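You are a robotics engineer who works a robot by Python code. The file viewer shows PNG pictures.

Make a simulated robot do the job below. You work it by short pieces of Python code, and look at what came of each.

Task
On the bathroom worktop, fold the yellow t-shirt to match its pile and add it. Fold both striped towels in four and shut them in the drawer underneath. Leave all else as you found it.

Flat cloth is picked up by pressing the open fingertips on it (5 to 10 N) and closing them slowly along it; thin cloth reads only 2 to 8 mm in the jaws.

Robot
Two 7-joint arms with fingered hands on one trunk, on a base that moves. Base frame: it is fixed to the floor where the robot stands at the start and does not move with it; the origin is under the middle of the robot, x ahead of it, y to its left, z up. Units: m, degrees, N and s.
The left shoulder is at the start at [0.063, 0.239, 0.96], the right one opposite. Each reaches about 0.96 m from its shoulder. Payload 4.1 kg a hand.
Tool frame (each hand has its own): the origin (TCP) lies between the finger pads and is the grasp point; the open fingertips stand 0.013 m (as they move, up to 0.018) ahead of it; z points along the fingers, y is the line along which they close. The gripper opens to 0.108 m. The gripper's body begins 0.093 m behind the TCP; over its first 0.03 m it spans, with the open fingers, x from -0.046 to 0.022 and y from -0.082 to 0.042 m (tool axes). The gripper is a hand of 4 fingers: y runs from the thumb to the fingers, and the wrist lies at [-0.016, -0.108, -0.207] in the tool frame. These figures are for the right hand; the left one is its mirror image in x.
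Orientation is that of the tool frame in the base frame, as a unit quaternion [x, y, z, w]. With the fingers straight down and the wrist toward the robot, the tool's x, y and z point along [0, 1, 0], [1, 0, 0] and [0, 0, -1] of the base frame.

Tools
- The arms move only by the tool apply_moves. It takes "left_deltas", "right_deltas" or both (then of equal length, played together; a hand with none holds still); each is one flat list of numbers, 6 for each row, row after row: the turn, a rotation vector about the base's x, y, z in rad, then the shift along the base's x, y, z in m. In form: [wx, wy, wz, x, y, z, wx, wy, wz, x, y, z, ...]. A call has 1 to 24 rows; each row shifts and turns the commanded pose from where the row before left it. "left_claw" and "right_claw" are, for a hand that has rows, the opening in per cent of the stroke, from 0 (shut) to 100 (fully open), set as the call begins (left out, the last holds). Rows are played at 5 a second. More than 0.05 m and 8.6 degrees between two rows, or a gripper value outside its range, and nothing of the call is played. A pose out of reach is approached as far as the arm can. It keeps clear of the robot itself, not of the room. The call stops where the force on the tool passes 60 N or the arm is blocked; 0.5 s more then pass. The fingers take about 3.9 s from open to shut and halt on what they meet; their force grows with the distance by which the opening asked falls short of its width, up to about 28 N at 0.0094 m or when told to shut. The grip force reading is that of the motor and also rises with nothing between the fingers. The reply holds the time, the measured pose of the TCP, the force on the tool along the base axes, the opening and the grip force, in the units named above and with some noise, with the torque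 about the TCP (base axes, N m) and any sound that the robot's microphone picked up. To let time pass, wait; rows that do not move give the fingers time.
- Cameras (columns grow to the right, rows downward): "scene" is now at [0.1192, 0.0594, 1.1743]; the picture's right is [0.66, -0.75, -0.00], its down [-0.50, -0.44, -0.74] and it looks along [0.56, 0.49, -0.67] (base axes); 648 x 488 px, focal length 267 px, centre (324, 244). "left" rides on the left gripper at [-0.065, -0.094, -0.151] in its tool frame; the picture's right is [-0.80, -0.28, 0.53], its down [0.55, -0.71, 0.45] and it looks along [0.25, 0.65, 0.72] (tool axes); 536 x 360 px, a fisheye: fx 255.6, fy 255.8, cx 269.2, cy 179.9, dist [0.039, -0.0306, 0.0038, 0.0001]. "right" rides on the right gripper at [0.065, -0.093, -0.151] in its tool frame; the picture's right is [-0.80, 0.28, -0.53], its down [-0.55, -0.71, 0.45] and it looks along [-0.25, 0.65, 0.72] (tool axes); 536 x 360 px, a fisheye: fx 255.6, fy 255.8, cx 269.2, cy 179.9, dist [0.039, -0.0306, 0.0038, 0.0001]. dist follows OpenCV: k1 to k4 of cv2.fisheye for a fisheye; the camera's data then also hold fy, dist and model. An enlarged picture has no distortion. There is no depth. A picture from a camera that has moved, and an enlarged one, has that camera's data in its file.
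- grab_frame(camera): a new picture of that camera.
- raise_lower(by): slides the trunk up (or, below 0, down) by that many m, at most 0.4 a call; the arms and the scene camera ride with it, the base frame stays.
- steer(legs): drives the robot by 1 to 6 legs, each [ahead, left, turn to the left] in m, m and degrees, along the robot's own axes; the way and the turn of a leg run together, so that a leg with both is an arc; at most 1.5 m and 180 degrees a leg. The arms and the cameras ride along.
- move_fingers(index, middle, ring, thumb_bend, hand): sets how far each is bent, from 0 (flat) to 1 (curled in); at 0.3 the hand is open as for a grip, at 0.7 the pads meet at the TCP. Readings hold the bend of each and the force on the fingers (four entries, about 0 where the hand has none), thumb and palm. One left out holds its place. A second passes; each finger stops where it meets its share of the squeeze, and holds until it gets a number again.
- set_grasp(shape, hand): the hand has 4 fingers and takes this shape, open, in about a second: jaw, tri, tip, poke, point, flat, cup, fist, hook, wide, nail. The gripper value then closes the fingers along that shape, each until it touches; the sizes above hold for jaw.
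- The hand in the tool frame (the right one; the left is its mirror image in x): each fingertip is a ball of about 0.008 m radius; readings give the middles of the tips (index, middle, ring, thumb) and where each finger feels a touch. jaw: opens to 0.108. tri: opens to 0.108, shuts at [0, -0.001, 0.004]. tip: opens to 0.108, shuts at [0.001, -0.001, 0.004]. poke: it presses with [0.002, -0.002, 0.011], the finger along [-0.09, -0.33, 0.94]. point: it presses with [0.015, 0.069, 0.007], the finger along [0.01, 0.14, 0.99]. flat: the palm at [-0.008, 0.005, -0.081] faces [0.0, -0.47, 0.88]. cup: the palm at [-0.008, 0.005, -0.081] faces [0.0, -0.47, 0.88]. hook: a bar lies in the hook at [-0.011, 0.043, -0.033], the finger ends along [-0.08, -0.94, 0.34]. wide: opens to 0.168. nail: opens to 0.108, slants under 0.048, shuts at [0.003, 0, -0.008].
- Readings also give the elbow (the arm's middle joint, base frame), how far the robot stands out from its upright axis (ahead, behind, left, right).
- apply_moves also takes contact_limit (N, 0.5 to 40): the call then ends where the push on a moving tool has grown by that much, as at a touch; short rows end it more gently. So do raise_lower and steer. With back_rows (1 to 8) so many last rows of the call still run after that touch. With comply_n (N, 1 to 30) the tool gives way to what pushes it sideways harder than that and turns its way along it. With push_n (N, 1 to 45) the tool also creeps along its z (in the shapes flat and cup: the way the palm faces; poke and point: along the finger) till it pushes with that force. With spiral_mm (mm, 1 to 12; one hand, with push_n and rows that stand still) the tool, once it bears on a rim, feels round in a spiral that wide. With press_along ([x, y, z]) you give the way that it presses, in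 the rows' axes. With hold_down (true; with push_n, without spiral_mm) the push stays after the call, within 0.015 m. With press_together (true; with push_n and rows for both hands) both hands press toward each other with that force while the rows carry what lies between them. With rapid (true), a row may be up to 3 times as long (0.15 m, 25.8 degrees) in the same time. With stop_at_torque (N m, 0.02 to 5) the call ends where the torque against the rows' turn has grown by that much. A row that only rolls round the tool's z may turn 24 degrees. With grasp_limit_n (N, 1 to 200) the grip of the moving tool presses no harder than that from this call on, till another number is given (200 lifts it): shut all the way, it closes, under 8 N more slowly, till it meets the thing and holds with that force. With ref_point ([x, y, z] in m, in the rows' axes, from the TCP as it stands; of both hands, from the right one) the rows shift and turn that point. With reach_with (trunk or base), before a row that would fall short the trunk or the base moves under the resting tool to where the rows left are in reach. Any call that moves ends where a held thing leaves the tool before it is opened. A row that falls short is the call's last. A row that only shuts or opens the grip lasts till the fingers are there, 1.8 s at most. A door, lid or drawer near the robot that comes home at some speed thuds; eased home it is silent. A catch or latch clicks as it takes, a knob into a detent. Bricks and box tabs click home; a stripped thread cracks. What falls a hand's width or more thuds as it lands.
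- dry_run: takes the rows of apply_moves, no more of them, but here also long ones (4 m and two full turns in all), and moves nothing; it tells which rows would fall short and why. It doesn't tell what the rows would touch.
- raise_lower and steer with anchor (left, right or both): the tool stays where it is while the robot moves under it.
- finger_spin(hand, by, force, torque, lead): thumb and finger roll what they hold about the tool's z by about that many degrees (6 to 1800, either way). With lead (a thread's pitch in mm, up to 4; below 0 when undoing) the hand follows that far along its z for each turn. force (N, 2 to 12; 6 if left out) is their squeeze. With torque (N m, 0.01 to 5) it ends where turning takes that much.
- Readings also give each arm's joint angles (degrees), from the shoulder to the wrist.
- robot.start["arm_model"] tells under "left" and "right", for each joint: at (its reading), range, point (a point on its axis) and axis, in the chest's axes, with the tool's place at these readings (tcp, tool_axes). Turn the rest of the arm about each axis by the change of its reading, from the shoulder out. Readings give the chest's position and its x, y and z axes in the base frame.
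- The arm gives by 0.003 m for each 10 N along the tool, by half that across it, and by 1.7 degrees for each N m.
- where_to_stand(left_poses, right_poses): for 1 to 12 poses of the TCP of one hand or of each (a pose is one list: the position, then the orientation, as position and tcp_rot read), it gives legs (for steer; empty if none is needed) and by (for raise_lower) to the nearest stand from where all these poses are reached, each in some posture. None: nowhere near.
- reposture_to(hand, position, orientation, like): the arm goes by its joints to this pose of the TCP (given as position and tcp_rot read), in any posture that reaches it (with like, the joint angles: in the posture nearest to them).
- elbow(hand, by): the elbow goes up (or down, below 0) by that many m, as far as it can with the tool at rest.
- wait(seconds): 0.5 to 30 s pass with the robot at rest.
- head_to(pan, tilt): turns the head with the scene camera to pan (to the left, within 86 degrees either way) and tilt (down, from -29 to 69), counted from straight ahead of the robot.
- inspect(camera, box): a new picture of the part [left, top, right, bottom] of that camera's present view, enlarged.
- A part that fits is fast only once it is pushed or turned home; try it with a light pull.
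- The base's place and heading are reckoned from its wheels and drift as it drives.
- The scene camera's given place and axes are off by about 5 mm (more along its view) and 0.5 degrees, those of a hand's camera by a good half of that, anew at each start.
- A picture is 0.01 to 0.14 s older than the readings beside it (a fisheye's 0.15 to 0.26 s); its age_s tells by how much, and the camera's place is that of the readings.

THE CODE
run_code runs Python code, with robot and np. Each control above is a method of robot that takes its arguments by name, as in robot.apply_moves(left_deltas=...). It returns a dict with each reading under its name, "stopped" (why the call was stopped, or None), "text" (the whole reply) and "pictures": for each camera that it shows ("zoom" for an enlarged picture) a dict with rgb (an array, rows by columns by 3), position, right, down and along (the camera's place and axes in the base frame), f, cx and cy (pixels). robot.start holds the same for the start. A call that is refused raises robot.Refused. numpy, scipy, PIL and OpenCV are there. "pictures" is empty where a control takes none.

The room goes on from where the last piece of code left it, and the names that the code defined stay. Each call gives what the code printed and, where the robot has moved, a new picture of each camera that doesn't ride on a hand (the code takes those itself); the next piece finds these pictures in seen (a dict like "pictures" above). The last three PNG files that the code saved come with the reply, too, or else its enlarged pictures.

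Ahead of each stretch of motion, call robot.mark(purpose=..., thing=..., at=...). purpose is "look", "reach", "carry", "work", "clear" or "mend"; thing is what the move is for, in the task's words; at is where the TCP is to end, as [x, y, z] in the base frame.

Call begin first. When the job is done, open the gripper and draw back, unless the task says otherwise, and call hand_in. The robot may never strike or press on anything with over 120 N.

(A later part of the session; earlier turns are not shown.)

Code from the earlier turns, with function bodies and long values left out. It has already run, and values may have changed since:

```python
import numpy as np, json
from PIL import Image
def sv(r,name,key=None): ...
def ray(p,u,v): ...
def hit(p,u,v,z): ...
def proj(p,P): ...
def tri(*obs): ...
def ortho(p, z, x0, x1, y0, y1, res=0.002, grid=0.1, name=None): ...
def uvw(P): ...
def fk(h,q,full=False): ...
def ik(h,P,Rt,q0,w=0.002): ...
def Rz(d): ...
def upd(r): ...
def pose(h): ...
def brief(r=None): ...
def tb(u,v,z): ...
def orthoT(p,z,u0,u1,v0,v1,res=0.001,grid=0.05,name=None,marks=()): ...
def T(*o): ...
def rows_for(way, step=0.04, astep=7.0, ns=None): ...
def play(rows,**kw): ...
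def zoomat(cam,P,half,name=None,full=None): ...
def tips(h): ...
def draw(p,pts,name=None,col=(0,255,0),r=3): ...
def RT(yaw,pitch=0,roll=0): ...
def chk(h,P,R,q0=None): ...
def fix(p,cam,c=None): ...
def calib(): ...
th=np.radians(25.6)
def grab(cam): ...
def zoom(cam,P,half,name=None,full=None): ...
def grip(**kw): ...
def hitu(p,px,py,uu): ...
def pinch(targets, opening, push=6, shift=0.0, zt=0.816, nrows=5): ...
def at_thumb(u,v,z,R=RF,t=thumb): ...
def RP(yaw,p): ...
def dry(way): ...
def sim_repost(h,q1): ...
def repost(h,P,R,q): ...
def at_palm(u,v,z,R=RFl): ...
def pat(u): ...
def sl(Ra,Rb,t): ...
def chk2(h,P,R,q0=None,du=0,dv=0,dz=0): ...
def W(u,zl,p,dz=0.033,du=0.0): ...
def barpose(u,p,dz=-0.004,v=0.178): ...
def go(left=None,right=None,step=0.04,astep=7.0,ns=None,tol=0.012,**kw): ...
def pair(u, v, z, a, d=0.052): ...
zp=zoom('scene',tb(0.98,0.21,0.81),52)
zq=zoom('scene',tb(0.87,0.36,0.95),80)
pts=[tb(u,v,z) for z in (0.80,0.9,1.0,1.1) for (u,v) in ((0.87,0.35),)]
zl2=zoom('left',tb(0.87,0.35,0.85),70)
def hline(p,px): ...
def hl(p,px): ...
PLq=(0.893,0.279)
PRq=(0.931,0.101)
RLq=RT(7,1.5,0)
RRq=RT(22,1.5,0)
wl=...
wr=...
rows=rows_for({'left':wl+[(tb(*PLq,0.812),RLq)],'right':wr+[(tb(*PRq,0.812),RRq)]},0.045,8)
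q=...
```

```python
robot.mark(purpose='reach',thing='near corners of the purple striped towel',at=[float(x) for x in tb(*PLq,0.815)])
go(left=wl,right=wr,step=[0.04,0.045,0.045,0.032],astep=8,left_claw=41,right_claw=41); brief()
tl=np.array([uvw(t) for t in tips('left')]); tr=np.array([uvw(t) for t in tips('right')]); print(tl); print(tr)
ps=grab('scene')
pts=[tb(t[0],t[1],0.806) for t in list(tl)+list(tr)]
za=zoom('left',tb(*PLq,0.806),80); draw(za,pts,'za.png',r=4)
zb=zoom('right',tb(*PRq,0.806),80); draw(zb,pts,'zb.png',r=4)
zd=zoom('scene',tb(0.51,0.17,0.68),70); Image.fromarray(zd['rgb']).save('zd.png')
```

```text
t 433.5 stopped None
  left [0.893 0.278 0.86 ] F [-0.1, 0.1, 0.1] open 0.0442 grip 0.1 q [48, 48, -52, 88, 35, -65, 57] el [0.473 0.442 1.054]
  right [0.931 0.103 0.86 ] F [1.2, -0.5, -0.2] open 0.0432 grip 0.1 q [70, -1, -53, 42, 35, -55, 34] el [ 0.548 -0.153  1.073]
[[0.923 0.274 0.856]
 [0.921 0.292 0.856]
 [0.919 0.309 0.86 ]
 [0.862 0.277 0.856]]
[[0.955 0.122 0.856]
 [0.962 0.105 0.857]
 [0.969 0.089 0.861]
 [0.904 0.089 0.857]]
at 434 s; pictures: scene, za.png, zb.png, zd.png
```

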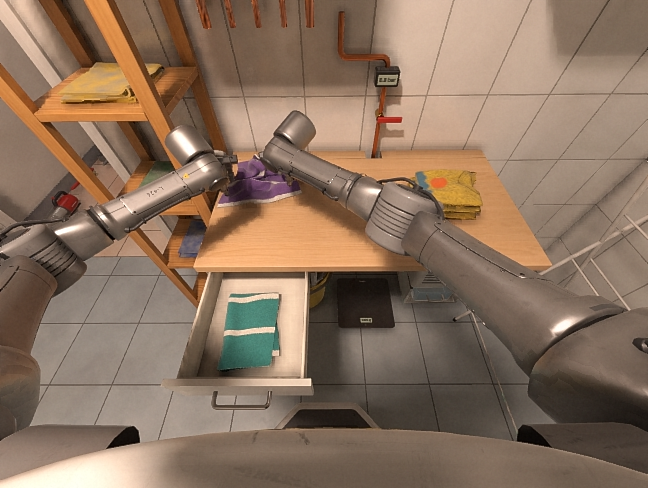

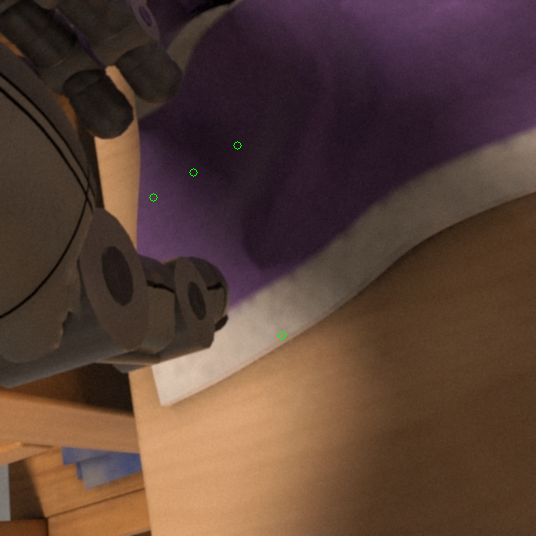

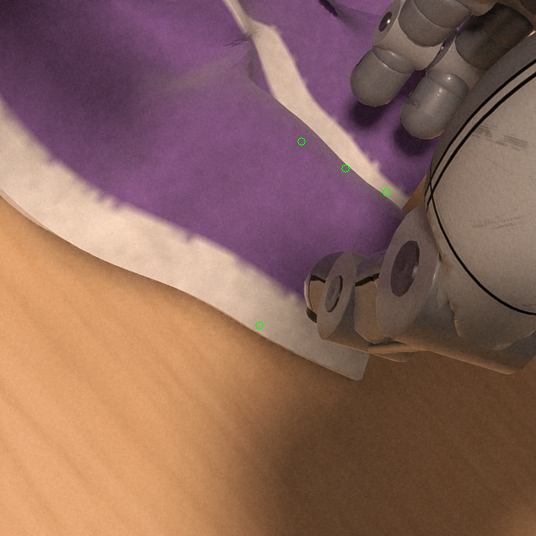

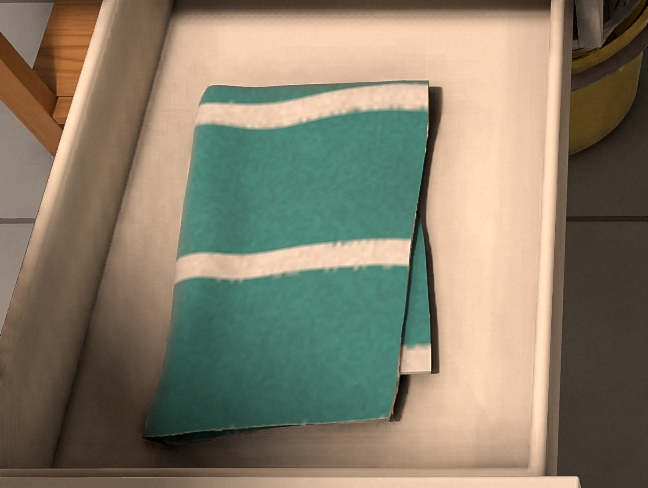

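```python
zc=zoom('left',tb(0.95,0.10,0.81),45); draw(zc,pts,'zc.png',r=4)
orthoT(zb,0.806,0.86,1.02,0.03,0.19,res=0.0003,grid=0.02,name='o.png',marks=[t[:2] for t in tr])
orthoT(za,0.806,0.82,0.98,0.19,0.35,res=0.0003,grid=0.02,name='o2.png',marks=[t[:2] for t in tl])
```

```text
at 434 s; pictures: zc.png, o.png, o2.png
```

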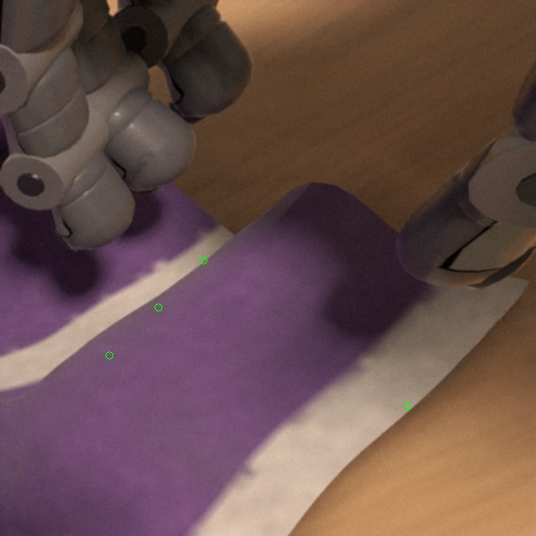

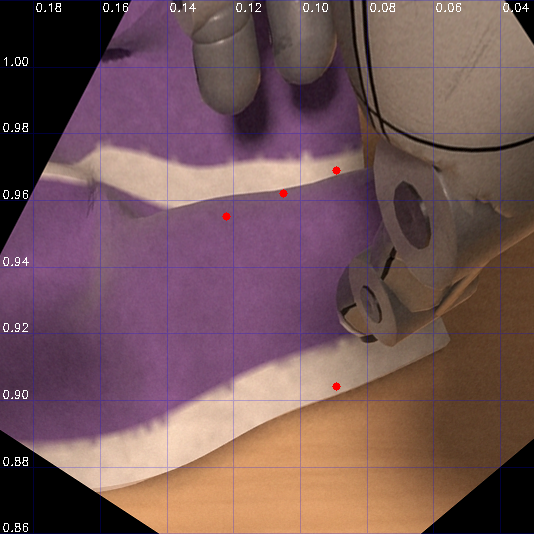

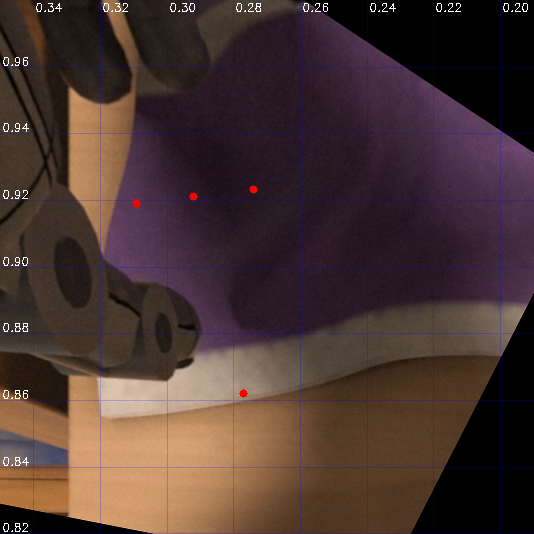

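```python
RRq=RT(22,5.5,0); PRq=(0.923,0.098); PLq=(0.893,0.279)
go(left=(tb(*PLq,0.842),RLq),right=(tb(*PRq,0.842),RRq),step=0.014,left_claw=39,right_claw=39)
r=pinch({'left':(tb(*PLq,0),RLq),'right':(tb(*PRq,0),RRq)},39,push=8,shift={'left':0.0,'right':0.002},zt=0.820,nrows=7)
za=zoom('left',pose('left')[0],80); Image.fromarray(za['rgb']).save('za.png')
zb=zoom('right',pose('right')[0],80); Image.fromarray(zb['rgb']).save('zb.png')
zc=zoom('left',pose('right')[0],45); Image.fromarray(zc['rgb']).save('zc.png')
```

```text
t 441.8 stopped None
  left [0.893 0.279 0.817] F [-2.0, 0.7, 8.3] open 0.0 grip 28.2 q [46, 45, -52, 83, 32, -61, 57] el [0.47  0.429 1.032]
  right [0.924 0.1   0.818] F [-0.7, -0.2, 8.4] open 0.0 grip 27.9 q [64, 0, -54, 44, 27, -48, 39] el [ 0.534 -0.166  1.035]
left [[-0.0104, 0.0057, 0.0038], [0.0083, 0.005, 0.0046], [0.027, 0.0012, 0.0011], [-0.001, -0.0111, 0.0042]]
right [[0.0089, 0.0045, 0.0051], [-0.0107, 0.0043, 0.0029], [-0.0279, 0.0005, 0.0007], [0.0017, -0.0086, 0.0028]]
at 442 s; pictures: scene, za.png, zb.png, zc.png
```

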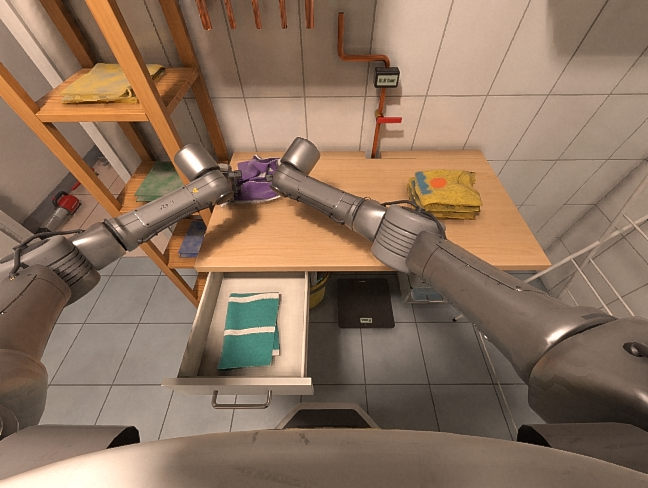

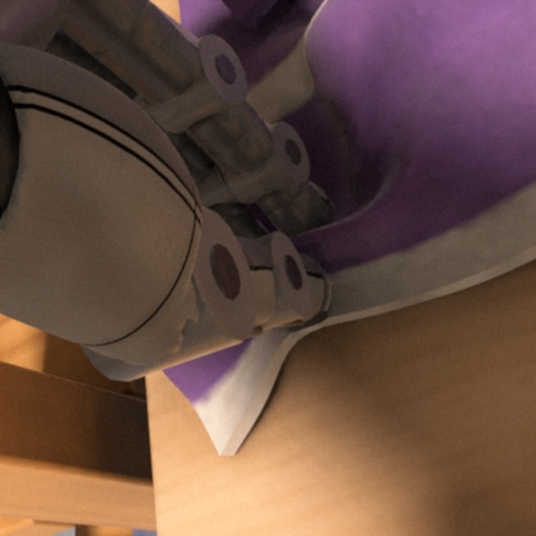

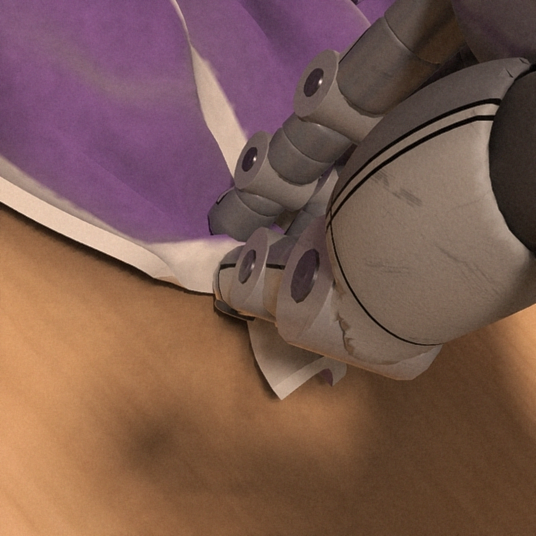

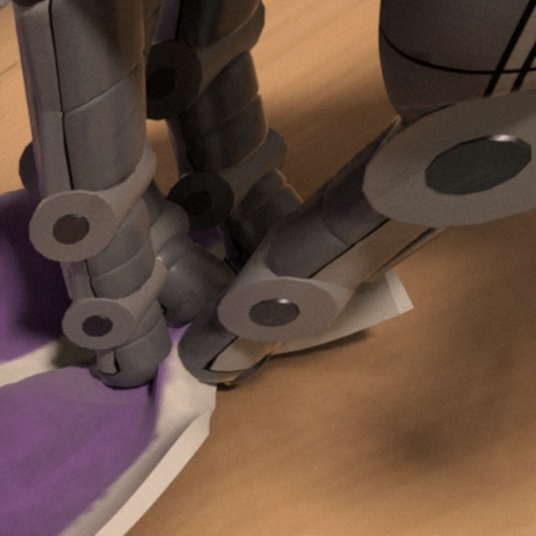

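```python
robot.mark(purpose='work',thing='purple striped towel',at=[float(x) for x in tb(0.77,0.09,1.18)])
wl=[(tb(0.89,0.277,0.84),RLq),(tb(0.865,0.258,0.92),RT(2,10,0))]
wr=[(tb(0.92,0.098,0.841),RRq),(tb(0.885,0.077,0.92),RT(18,12,0))]
go(left=wl,right=wr,step=[0.009,0.018]); brief()
ps=grab('scene')
pl=grab('left'); Image.fromarray(pl['rgb']).save('l.png')
pr=grab('right'); Image.fromarray(pr['rgb']).save('r.png')
zc=zoom('left',pose('right')[0],45); Image.fromarray(zc['rgb']).save('zc.png')
```

```text
t 443.9 stopped None
  left [0.864 0.258 0.917] F [0.5, 0.8, -1.3] open 0.0 grip 27.8 q [44, 52, -48, 102, 27, -66, 60] el [0.446 0.471 1.058]
  right [0.885 0.076 0.915] F [-0.2, 1.0, -2.2] open 0.0 grip 27.9 q [58, 8, -50, 76, 15, -68, 49] el [ 0.531 -0.236  1.011]
at 447 s; pictures: scene, l.png, r.png, zc.png
```

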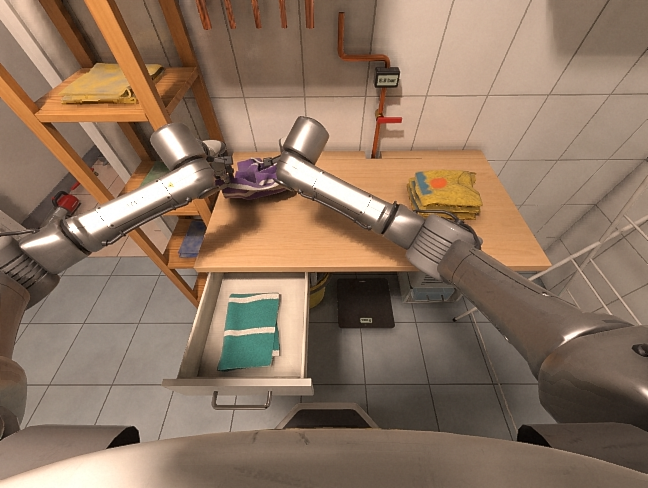

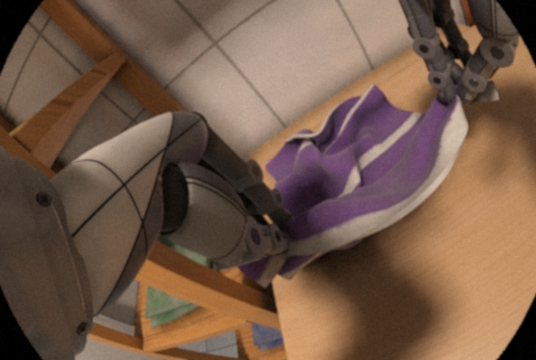

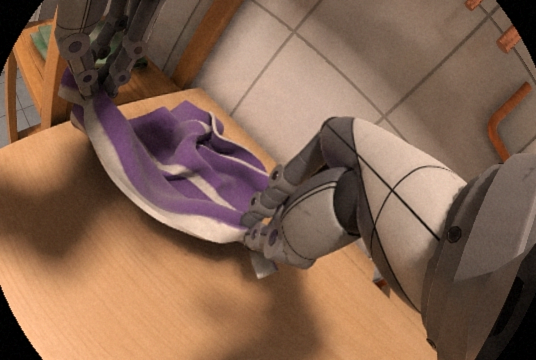

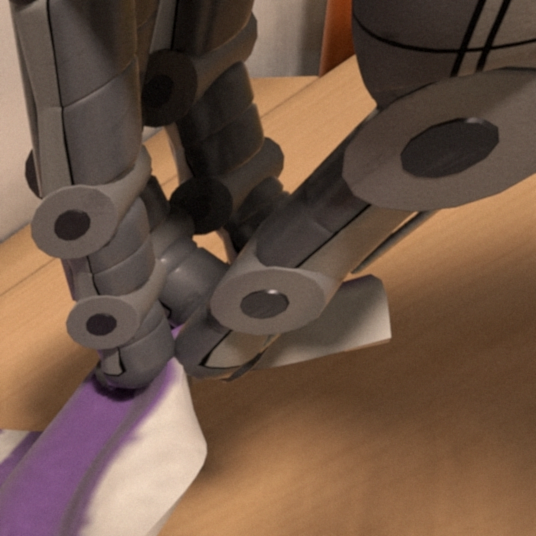

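```python
wl=[(tb(0.835,0.215,1.02),RT(-3,20,0)),(tb(0.80,0.155,1.12),RT(-7,30,0)),(tb(0.775,0.105,1.195),RT(-8,38,0))]
wr=[(tb(0.848,0.032,1.02),RT(14,21,0)),(tb(0.805,-0.029,1.12),RT(10,30,0)),(tb(0.775,-0.079,1.195),RT(8,38,0))]
ext_l=[(tb(0.68,0.10,1.185),RT(-8,36,0))]; ext_r=[(tb(0.68,-0.084,1.185),RT(8,36,0))]
q=None
for w in wl+ext_l: q=chk('left',*w,q)
q=None
for w in wr+ext_r: q=chk('right',*w,q)
rows=rows_for({'left':wl+ext_l,'right':wr+ext_r},0.03); print(len(rows['left']))
t=robot.dry_run(left_deltas=rows['left'].ravel().tolist(),right_deltas=rows['right'].ravel().tolist())['text']; print(t)
if 'every row is in reach' in t:
    go(left=wl,right=wr,step=0.022); brief()
    ps=grab('scene')
    zs=zoom('scene',tb(0.78,0.01,1.03),120); Image.fromarray(zs['rgb']).save('zs.png')
    pl=grab('left'); Image.fromarray(pl['rgb']).save('l.png')
    pr=grab('right'); Image.fromarray(pr['rgb']).save('r.png')
```

```text
left [0.835 0.215 1.02 ] q [46, 56, -45, 116, 24, -70, 63] err 0.0 0.0 elbow [0.447 0.484 1.08 ] wrist [0.664 0.24  1.177]
left [0.8   0.155 1.12 ] q [52, 54, -43, 127, 20, -78, 66] err 0.0 0.0 elbow [0.47  0.472 1.101] wrist [0.606 0.195 1.245]
left [0.775 0.105 1.195] q [59, 50, -44, 132, 15, -86, 68] err 0.0 0.0 elbow [0.506 0.439 1.123] wrist [0.567 0.151 1.292]
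left [0.68  0.1   1.185] q [46, 7, -19, 143, -6, -114, 23] err 0.001 0.3 elbow [0.496 0.211 0.957] wrist [0.476 0.145 1.287]
right [0.848 0.032 1.02 ] q [55, 14, -46, 97, 8, -80, 52] err 0.0 0.0 elbow [ 0.531 -0.28   1.008] wrist [ 0.682 -0.026  1.174]
right [ 0.805 -0.029  1.12 ] q [55, 20, -41, 115, 5, -92, 53] err 0.0 0.0 elbow [ 0.534 -0.318  1.02 ] wrist [ 0.614 -0.079  1.245]
right [ 0.775 -0.079  1.195] q [57, 25, -36, 126, 3, -97, 51] err 0.0 0.0 elbow [ 0.538 -0.348  1.039] wrist [ 0.567 -0.125  1.291]
right [ 0.68  -0.084  1.185] q [49, 4, -28, 138, -12, -114, 29] err 0.0 0.1 elbow [ 0.503 -0.229  0.968] wrist [ 0.475 -0.129  1.289]
17
every row is in reach
left fingertips at the last pose, as now bent (base frame): [[0.58, 0.376, 1.184], [0.576, 0.394, 1.184], [0.564, 0.41, 1.185], [0.565, 0.381, 1.176]]
right fingertips at the last pose, as now bent (base frame): [[0.65, 0.231, 1.183], [0.66, 0.213, 1.185], [0.665, 0.196, 1.184], [0.645, 0.217, 1.177]]
t 454.4 stopped None
  left [0.776 0.105 1.195] F [-0.5, 0.2, -0.5] open 0.0 grip 27.9 q [60, 50, -44, 132, 16, -87, 68] el [0.505 0.439 1.124]
  right [ 0.776 -0.079  1.195] F [-0.1, -0.6, -0.7] open 0.0 grip 28.1 q [59, 30, -40, 127, 6, -96, 57] el [ 0.539 -0.372  1.063]
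at 457 s; pictures: scene, zs.png, l.png, r.png
```

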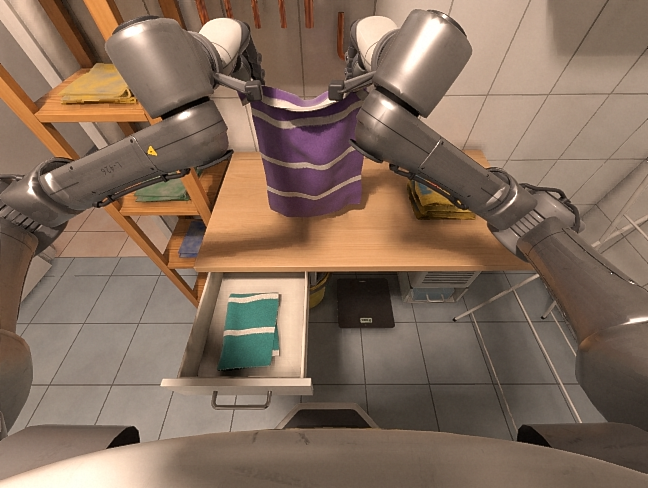

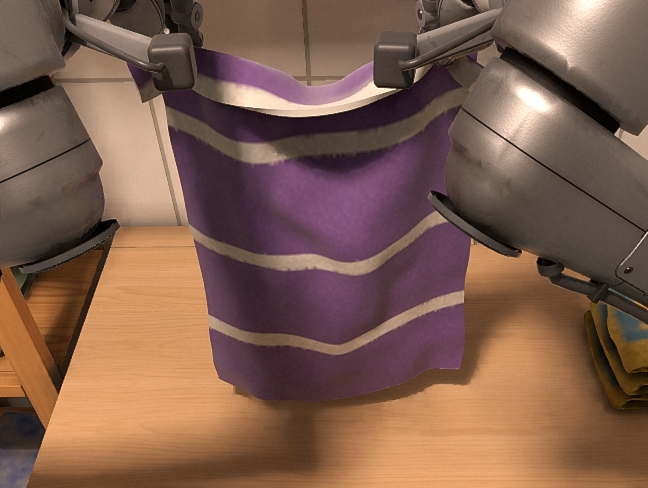

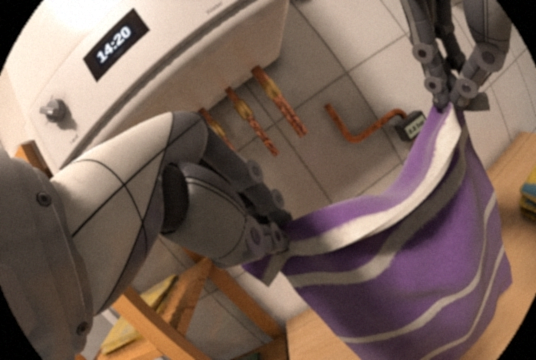

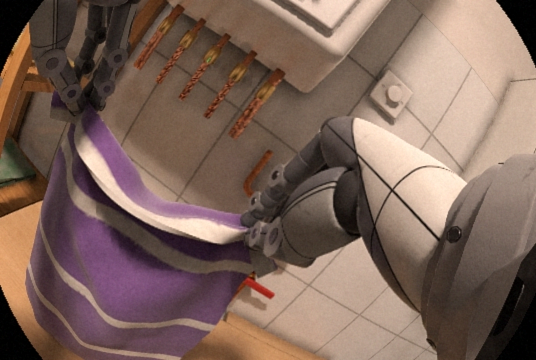

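```python
zd=zoom('left',tb(0.78,-0.05,0.86),60); Image.fromarray(zd['rgb']).save('zd.png')
ze=zoom('right',tb(0.78,0.08,0.86),60); Image.fromarray(ze['rgb']).save('ze.png')
zf=zoom('scene',tb(0.78,0.01,0.86),62); Image.fromarray(zf['rgb']).save('zf.png')
```

```text
at 457 s; pictures: zd.png, ze.png, zf.png
```

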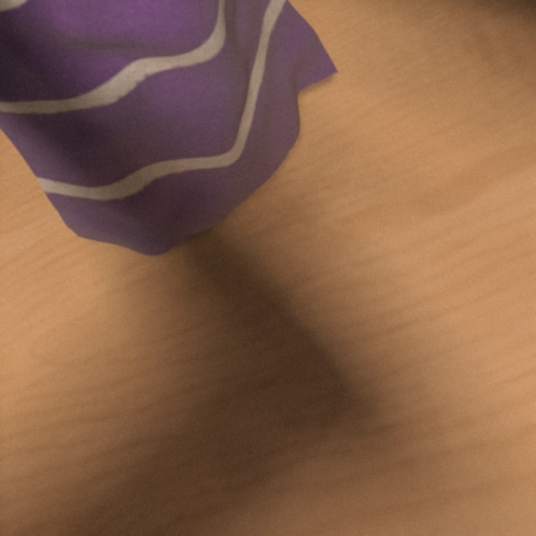

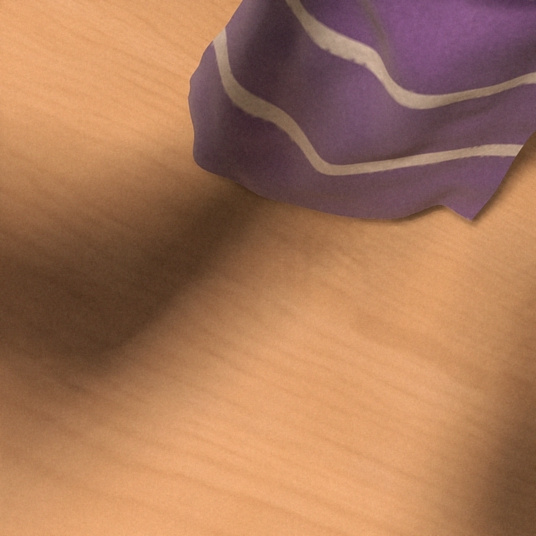

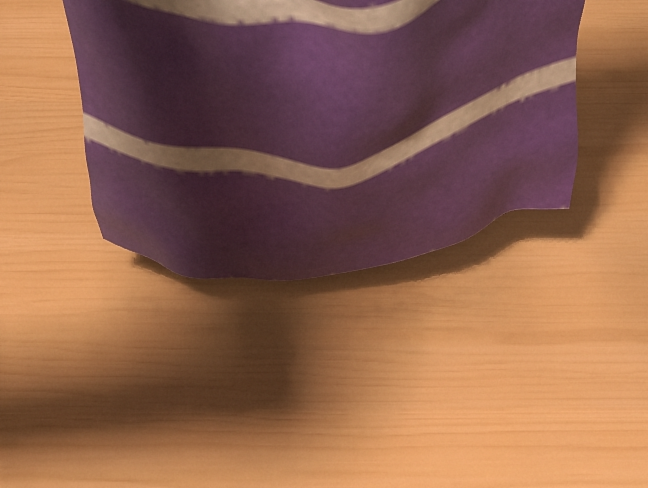

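```python
print('BL',T((zd,78,236),(ze,190,92),(zf,103,238)))
print('BR',T((zd,337,72),(ze,473,220),(zf,570,208)))
print('sL',T((zd,42,184),(ze,218,38),(zf,85,126)))
print('sR',T((zd,279,3),(ze,520,149),(zf,576,69)))
print('sM',T((zd,234,157),(ze,327,168),(zf,335,179)))
print('mid bottom',uvw(hitu(zf,300,279,0.76)),uvw(hitu(zf,300,279,0.78)))
for px in ((190,230),(438,215),(170,116),(463,95)): print(px,uvw(hitu(zs,*px,0.79)))
```

```text
BL (array([0.816, 0.142, 0.832]), [0.0015, 0.003, 0.0018])
BR (array([ 0.826, -0.128,  0.841]), [0.0006, 0.001, 0.0006])
sL (array([0.805, 0.133, 0.923]), [0.0003, 0.0007, 0.0005])
sR (array([ 0.836, -0.121,  0.928]), [0.0054, 0.0025, 0.003])
sM (array([0.773, 0.003, 0.915]), [0.0013, 0.0012, 0.0015])
mid bottom [0.76  0.025 0.855] [0.78  0.026 0.834]
(190, 230) [0.79  0.127 1.04 ]
(438, 215) [ 0.79  -0.085  1.052]
(170, 116) [0.79  0.123 1.137]
(463, 95) [ 0.79  -0.096  1.15 ]
at 457 s; pictures: none, as the robot has not moved
```

```python
def W2(u,z,p,vl=0.102,vr=-0.088,y=8,dz=0.006): return (tb(u,vl,z),RT(-y,p,0)),(tb(u,vr,z-dz),RT(y,p,0))
for (u,p,y) in ((0.645,20,8),(0.645,25,15),(0.635,15,12),(0.655,28,20)):
    pts=[W2(0.71,1.185,(38+p)/2,y=(8+y)/2),W2(u,1.175,p,y=y),W2(u+0.02,1.155,p,y=y),W2(u+0.12,1.055,30),W2(u+0.235,0.945,30)]
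    rows=rows_for({'left':[a[0] for a in pts],'right':[a[1] for a in pts]},0.035)
    t=robot.dry_run(left_deltas=rows['left'].ravel().tolist(),right_deltas=rows['right'].ravel().tolist())['text']
    print(u,p,y,len(rows['left']),[l for l in t.split('\n') if 'fingertips' not in l])
    q=None
    for a in pts[:2]: q=chk('left',*a[0],q)
    q=None
    for a in pts[:2]: q=chk('right',*a[1],q)
```

```text
0.645 20 8 15 ['left hand would fall short: row 4 (row 4: joint 4, 6 at its end (1 is at the shoulder); short by 0.034 m and 4.0 degrees; another posture of the arm reaches the last pose; with reach_with the robot looks for a place from which the rows are in reach)', 'right hand would fall short: row 4 (row 4: joint 4, 6 at its end (1 is at the shoulder); short by 0.016 m and 2.0 degrees; another posture of the arm reaches the last pose; with reach_with the robot looks for a place from which the rows are in reach)']
left [0.71  0.102 1.185] q [62, 51, -42, 141, 28, -99, 72] err 0.0 0.0 elbow [0.51  0.438 1.14 ] wrist [0.519 0.145 1.314]
left [0.645 0.102 1.175] q [64, 45, -33, 143, 47, -114, 72] err 0.022 4.6 elbow [0.532 0.405 1.138] wrist [0.511 0.138 1.35 ]
right [ 0.71  -0.088  1.179] q [59, 28, -38, 136, 14, -112, 58] err 0.0 0.0 elbow [ 0.544 -0.362  1.06 ] wrist [ 0.519 -0.131  1.308]
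right [ 0.645 -0.088  1.169] q [72, 41, -47, 143, 42, -114, 83] err 0.011 2.1 elbow [ 0.556 -0.416  1.17 ] wrist [ 0.492 -0.123  1.334]
0.645 25 15 15 ['left hand would fall short: row 4 (row 4: joint 4, 6 at its end (1 is at the shoulder); short by 0.035 m and 4.0 degrees; another posture of the arm reaches the last pose; with reach_with the robot looks for a place from which the rows are in reach)', 'right hand would fall short: row 4 (row 4: joint 4, 6 at its end (1 is at the shoulder); short by 0.019 m and 2.0 degrees; another posture of the arm reaches the last pose; with reach_with the robot looks for a place from which the rows are in reach)']
left [0.71  0.102 1.185] q [59, 53, -42, 142, 26, -93, 70] err 0.0 0.0 elbow [0.498 0.452 1.134] wrist [0.517 0.158 1.305]
left [0.645 0.102 1.175] q [55, 34, -22, 143, 38, -114, 53] err 0.029 4.9 elbow [0.526 0.365 1.06 ] wrist [0.512 0.164 1.335]
right [ 0.71  -0.088  1.179] q [57, 30, -38, 137, 14, -106, 57] err 0.0 0.0 elbow [ 0.536 -0.378  1.054] wrist [ 0.517 -0.144  1.299]
right [ 0.645 -0.088  1.169] q [61, 32, -36, 143, 29, -114, 63] err 0.018 2.2 elbow [ 0.545 -0.382  1.078] wrist [ 0.493 -0.147  1.319]
0.635 15 12 16 ['left hand would fall short: row 4, 5 (row 4: joint 4, 6 at its end (1 is at the shoulder); short by 0.01 m and 1.0 degrees; another posture of the arm reaches the last pose; with reach_with the robot looks for a place from which the rows are in reach)']
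left [0.71  0.102 1.185] q [62, 52, -41, 141, 33, -97, 71] err 0.0 0.0 elbow [0.508 0.443 1.147] wrist [0.527 0.151 1.322]
left [0.635 0.102 1.175] q [64, 45, -28, 143, 56, -114, 70] err 0.017 4.2 elbow [0.531 0.409 1.142] wrist [0.513 0.147 1.363]
right [ 0.71  -0.088  1.179] q [60, 28, -36, 135, 19, -112, 57] err 0.0 0.0 elbow [ 0.545 -0.364  1.064] wrist [ 0.526 -0.137  1.316]
right [ 0.635 -0.088  1.169] q [71, 41, -41, 143, 50, -114, 80] err 0.008 1.8 elbow [ 0.555 -0.416  1.164] wrist [ 0.497 -0.133  1.348]
0.655 28 20 15 ['left hand would fall short: row 4 (row 4: joint 4, 6 at its end (1 is at the shoulder); short by 0.025 m and 3.0 degrees; another posture of the arm reaches the last pose; with reach_with the robot looks for a place from which the rows are in reach)']
left [0.71  0.102 1.185] q [58, 54, -41, 143, 25, -89, 69] err 0.0 0.0 elbow [0.489 0.461 1.13 ] wrist [0.517 0.167 1.3  ]
left [0.655 0.102 1.175] q [49, 23, -14, 143, 29, -114, 37] err 0.024 3.0 elbow [0.515 0.308 1.001] wrist [0.512 0.182 1.318]
right [ 0.71  -0.088  1.179] q [56, 31, -37, 138, 14, -103, 56] err 0.0 0.0 elbow [ 0.53  -0.388  1.049] wrist [ 0.516 -0.153  1.294]
right [ 0.655 -0.088  1.169] q [52, 18, -27, 143, 18, -114, 42] err 0.011 0.5 elbow [ 0.522 -0.32   0.999] wrist [ 0.491 -0.167  1.301]
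at 457 s; pictures: scene
```

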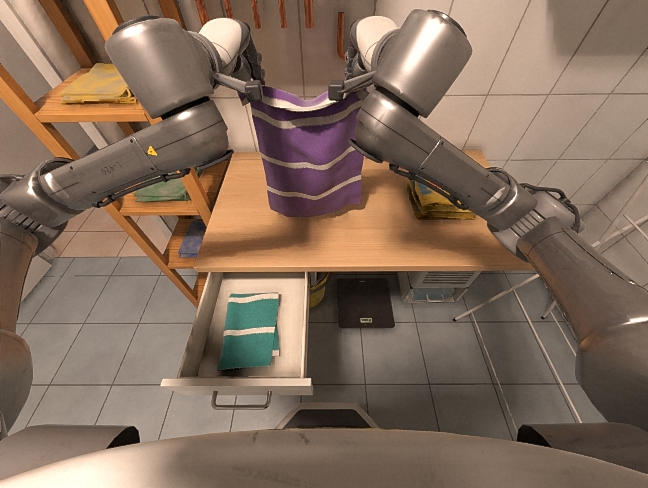

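```python
ok=None
for (u,p,y) in ((0.672,25,8),(0.678,28,8),(0.684,32,8),(0.69,34,8)):
    pts=[W2(0.725,1.185,(38+p)/2),W2(u,1.176,p),W2(u+0.004,1.166,p),W2(u+0.025,1.145,p),W2(u+0.12,1.05,30),W2(u+0.232,0.945,30)]
    rows=rows_for({'left':[a[0] for a in pts],'right':[a[1] for a in pts]},[0.02,0.016,0.012,0.016,0.024,0.024])
    t=robot.dry_run(left_deltas=rows['left'].ravel().tolist(),right_deltas=rows['right'].ravel().tolist())['text']
    print(u,p,y,len(rows['left']),[l for l in t.split('\n') if 'fingertips' not in l])
    if 'every row is in reach' in t: ok=pts; break
if ok:
    robot.mark(purpose='work',thing='purple striped towel',at=[float(x) for x in ok[-1][0][0]])
    go(left=[a[0] for a in ok],right=[a[1] for a in ok],step=[0.02,0.016,0.012,0.016,0.024,0.024]); brief()
    ps=grab('scene')
    zs=zoom('scene',tb(0.80,0.01,0.85),85); Image.fromarray(zs['rgb']).save('zs.png')
    orthoT(zs,0.805,0.60,1.0,-0.22,0.23,res=0.0007,name='o.png')
    pl=grab('left'); Image.fromarray(pl['rgb']).save('l.png')
```

```text
0.672 25 8 23 ['left hand would fall short: row 7 (row 7: joint 4, 6 at its end (1 is at the shoulder); short by 0.008 m and 1.0 degrees; another posture of the arm reaches the last pose; with reach_with the robot looks for a place from which the rows are in reach)']
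0.678 28 8 22 ['left hand would fall short: row 6 (row 6: joint 4, 6 at its end (1 is at the shoulder); short by 0.004 m and 0.0 degrees; another posture of the arm reaches the last pose; with reach_with the robot looks for a place from which the rows are in reach)']
0.684 32 8 22 ['every row is in reach']
t 462.3 stopped None
  left [0.916 0.101 0.945] F [0.6, -0.9, -0.7] open 0.0 grip 28.1 q [38, 22, -32, 94, -1, -57, 43] el [0.459 0.315 0.938]
  right [ 0.916 -0.088  0.939] F [-0.4, -2.0, -1.3] open 0.0 grip 28.0 q [46, 26, -49, 90, -4, -58, 62] el [ 0.491 -0.366  0.978]
at 463 s; pictures: scene, zs.png, o.png, l.png
```

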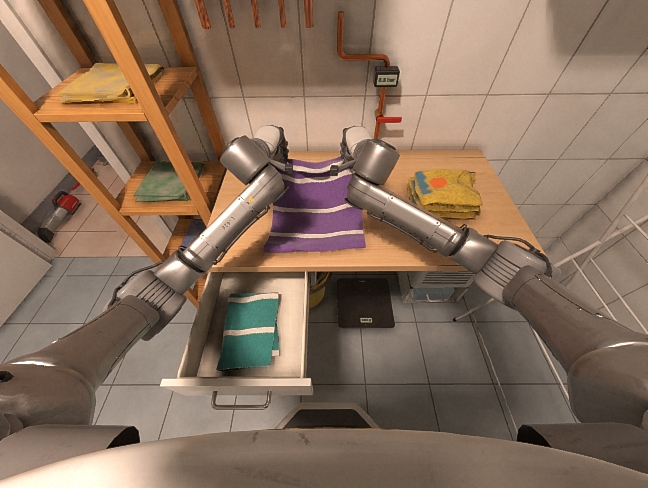

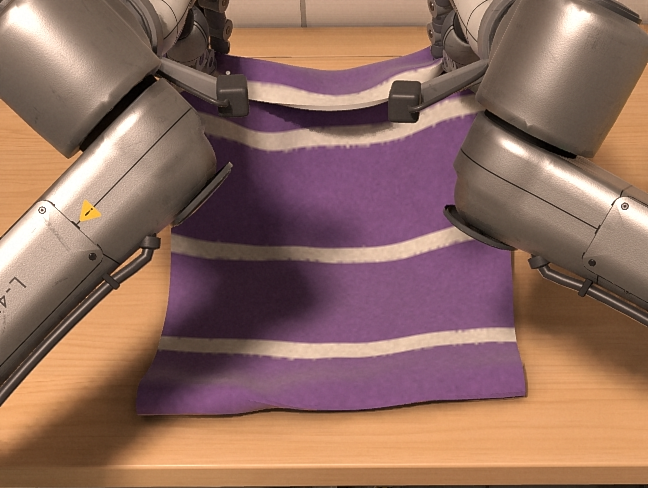

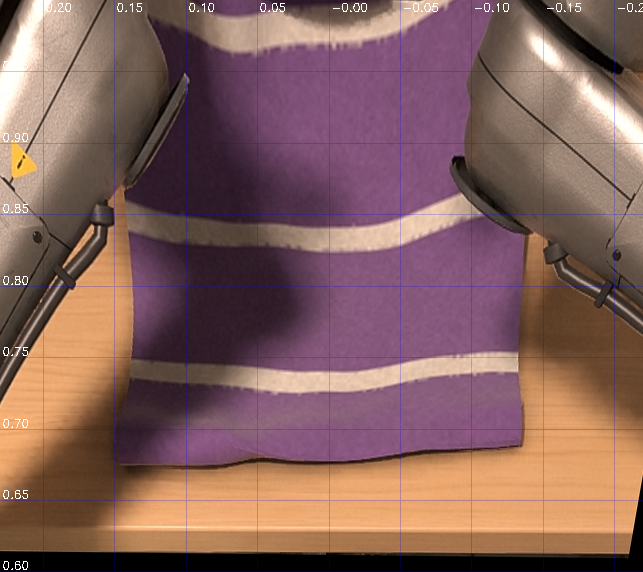

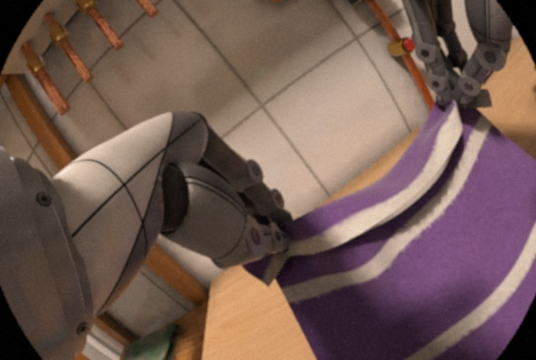

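```python
za=zoom('scene',tb(0.70,0.10,0.81),28); Image.fromarray(za['rgb']).save('za.png')
zb=zoom('scene',tb(0.71,-0.09,0.81),28); Image.fromarray(zb['rgb']).save('zb.png')
pr=grab('right'); Image.fromarray(pr['rgb']).save('r.png')
```

```text
at 463 s; pictures: za.png, zb.png, r.png
```

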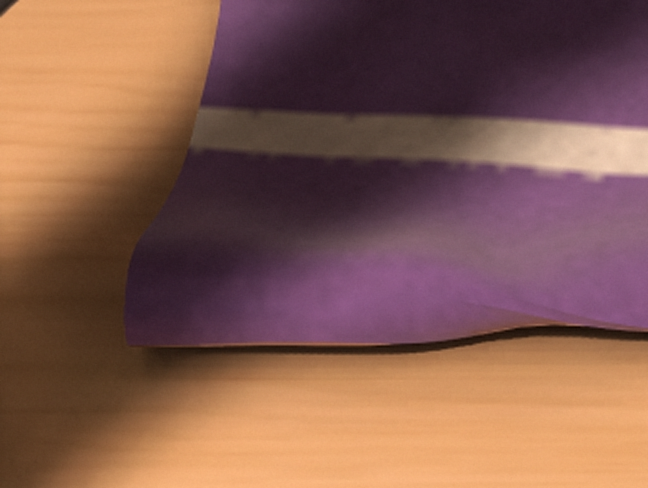

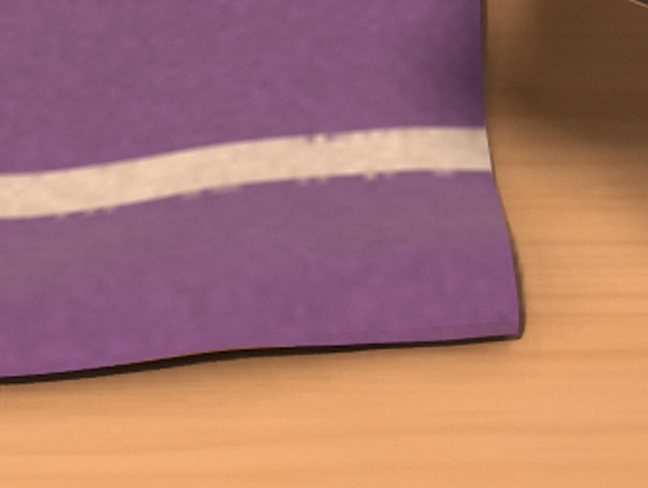

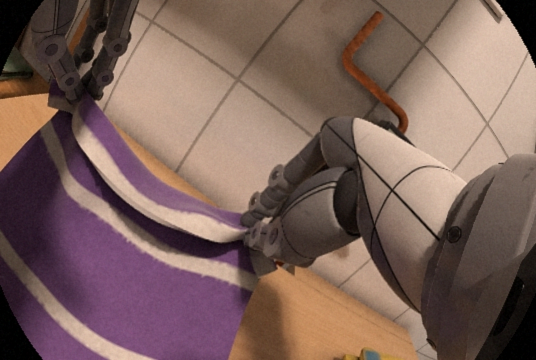

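```python
robot.mark(purpose='mend',thing='tucked edge of the purple striped towel',at=[float(x) for x in tb(0.975,0.101,0.955)])
a=W2(0.975,0.955,40)
go(left=a[0],right=a[1],step=0.012); brief()
ps=grab('scene')
zs=zoom('scene',tb(0.80,0.01,0.85),85); Image.fromarray(zs['rgb']).save('zs.png')
orthoT(zs,0.805,0.60,1.0,-0.22,0.23,res=0.0007,name='o.png')
```

```text
t 464.4 stopped None
  left [0.975 0.101 0.955] F [-0.9, -0.7, 0.5] open 0.0 grip 28.5 q [40, 18, -29, 80, -11, -39, 46] el [0.47  0.287 0.94 ]
  right [ 0.975 -0.088  0.949] F [0.2, -0.1, -0.2] open 0.0 grip 27.7 q [47, 21, -45, 75, -17, -42, 68] el [ 0.498 -0.336  0.975]
at 465 s; pictures: scene, zs.png, o.png
```

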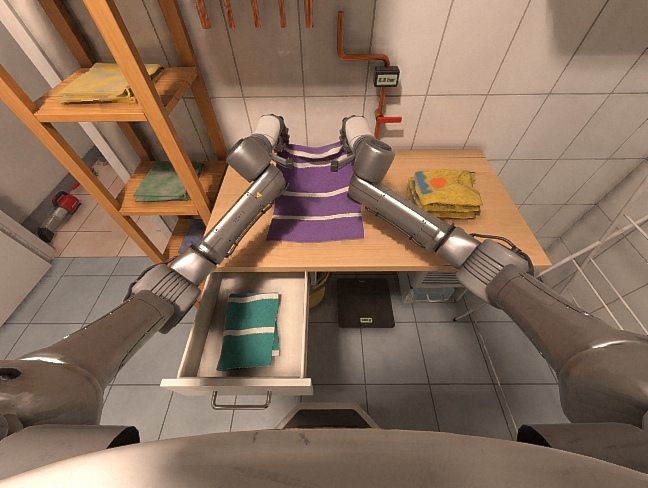

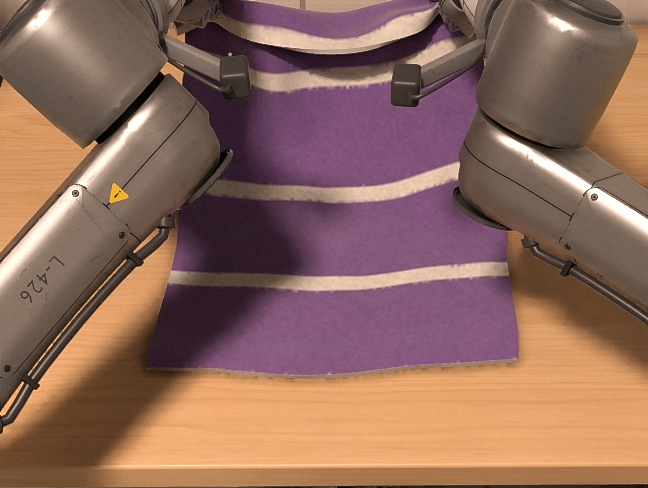

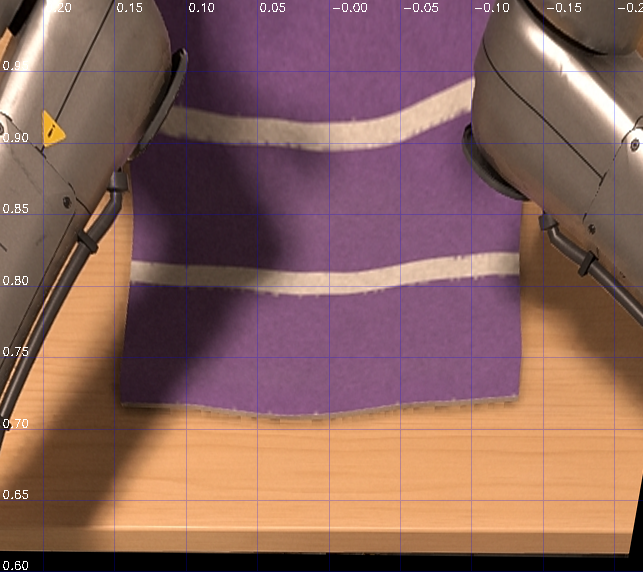

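```python
robot.mark(purpose='work',thing='purple striped towel',at=[float(x) for x in tb(0.772,0.103,0.83)])
def W3(u,z,p,du=0.005): return (tb(u,0.103,z),RT(-5,p,0)),(tb(u+du,-0.092,z),RT(5,p,0))
pts=[W3(0.90,0.943,28),W3(0.83,0.912,15),W3(0.778,0.864,3)]
go(left=[a[0] for a in pts],right=[a[1] for a in pts],step=0.018); brief()
ps=grab('scene')
zs=zoom('scene',tb(0.80,0.01,0.82),75); Image.fromarray(zs['rgb']).save('zs.png')
pl=grab('left'); Image.fromarray(pl['rgb']).save('l.png')
pr=grab('right'); Image.fromarray(pr['rgb']).save('r.png')
```

```text
t 468.1 stopped None
  left [0.778 0.103 0.864] F [0.3, 0.4, 1.1] open 0.0 grip 27.8 q [32, 21, -33, 108, 11, -89, 42] el [0.421 0.315 0.906]
  right [ 0.783 -0.091  0.864] F [-0.3, 0.6, 0.4] open 0.0 grip 27.1 q [41, 26, -49, 106, 16, -86, 58] el [ 0.468 -0.373  0.954]
at 468 s; pictures: scene, zs.png, l.png, r.png
```

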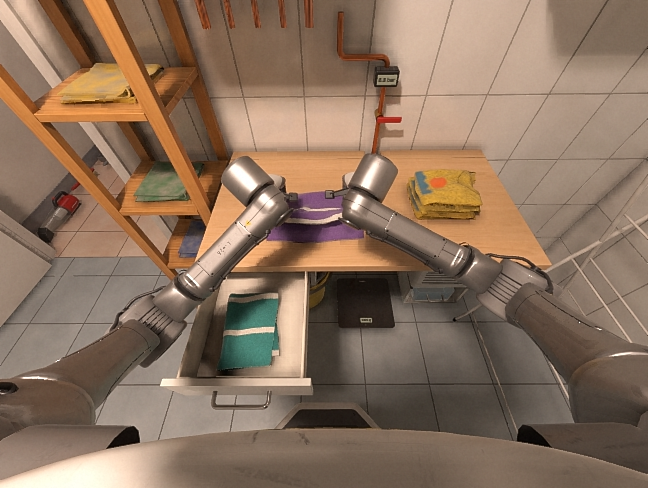

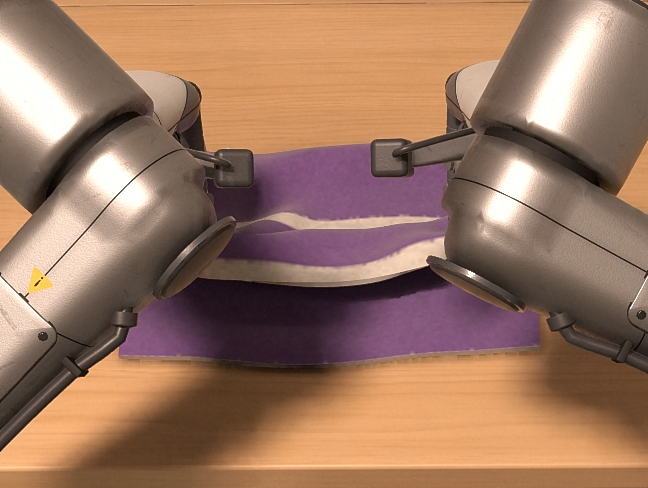

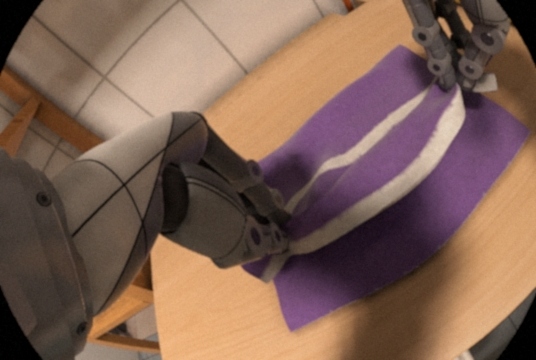

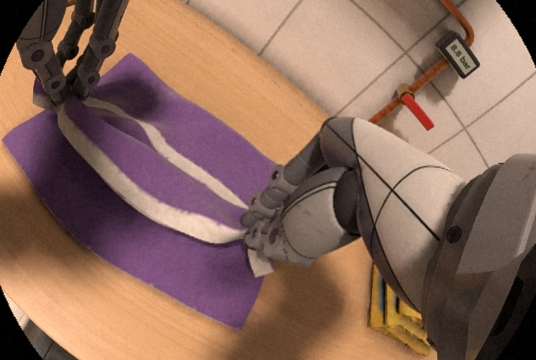

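```python
orthoT(zs,0.812,0.68,0.98,-0.18,0.19,res=0.0006,name='o.png')
orthoT(pl,0.812,0.68,0.98,-0.18,0.19,res=0.0006,name='o2.png')
orthoT(pr,0.812,0.68,0.98,-0.18,0.19,res=0.0006,name='o3.png')
```

```text
at 468 s; pictures: o.png, o2.png, o3.png
```

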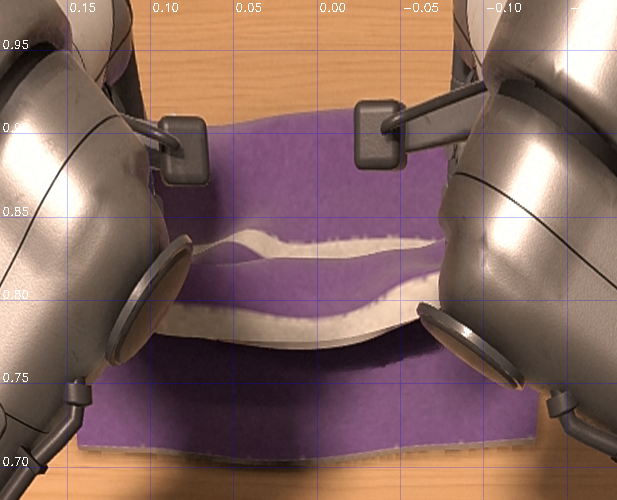

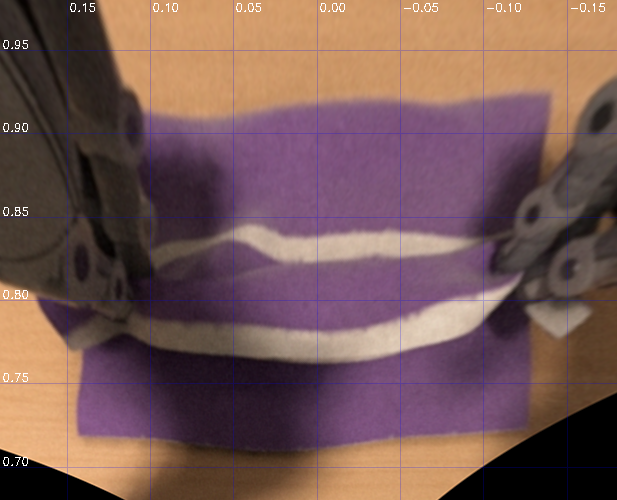

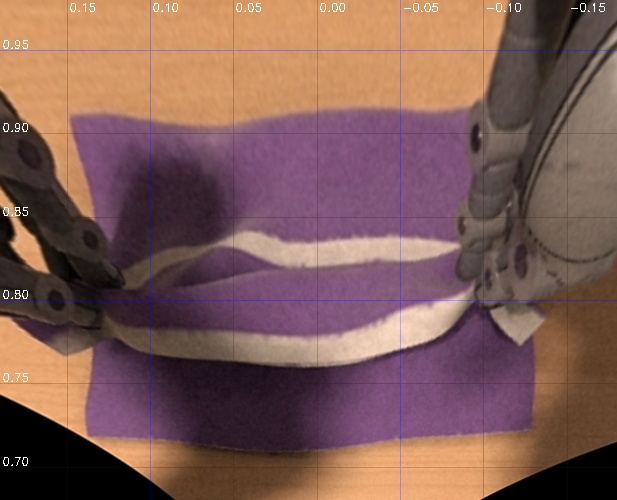

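```python
pts=[W3(0.766,0.852,2,du=0.002),W3(0.761,0.833,2,du=0.002)]
go(left=[a[0] for a in pts],right=[a[1] for a in pts],step=0.009); brief()
robot.mark(purpose='clear',thing='purple striped towel',at=[float(x) for x in tb(0.72,0.10,0.88)])
a=W3(0.755,0.836,2,du=0.002); go(left=a[0],right=a[1],ns=[6],left_claw=42,right_claw=42); brief()
ps=grab('scene')
pl=grab('left'); Image.fromarray(pl['rgb']).save('l.png')
pr=grab('right'); Image.fromarray(pr['rgb']).save('r.png')
zs=zoom('scene',tb(0.80,0.01,0.82),75); Image.fromarray(zs['rgb']).save('zs.png')
```

```text
t 469.8 stopped None
  left [0.761 0.104 0.834] F [1.6, 0.0, 1.7] open 0.0 grip 28.3 q [28, 21, -34, 108, 9, -87, 41] el [0.403 0.318 0.894]
  right [ 0.762 -0.092  0.833] F [-0.1, 0.1, 0.9] open 0.0 grip 28.0 q [38, 26, -50, 106, 13, -85, 58] el [ 0.45  -0.376  0.938]
t 471.4 stopped None
  left [0.755 0.103 0.836] F [-0.1, -0.2, -0.3] open 0.0463 grip 0.0 q [28, 21, -35, 110, 9, -88, 42] el [0.4   0.318 0.892]
  right [ 0.757 -0.092  0.836] F [-0.2, 0.8, -0.5] open 0.0455 grip 0.0 q [38, 26, -50, 108, 13, -86, 59] el [ 0.446 -0.378  0.936]
at 471 s; pictures: scene, l.png, r.png, zs.png
```

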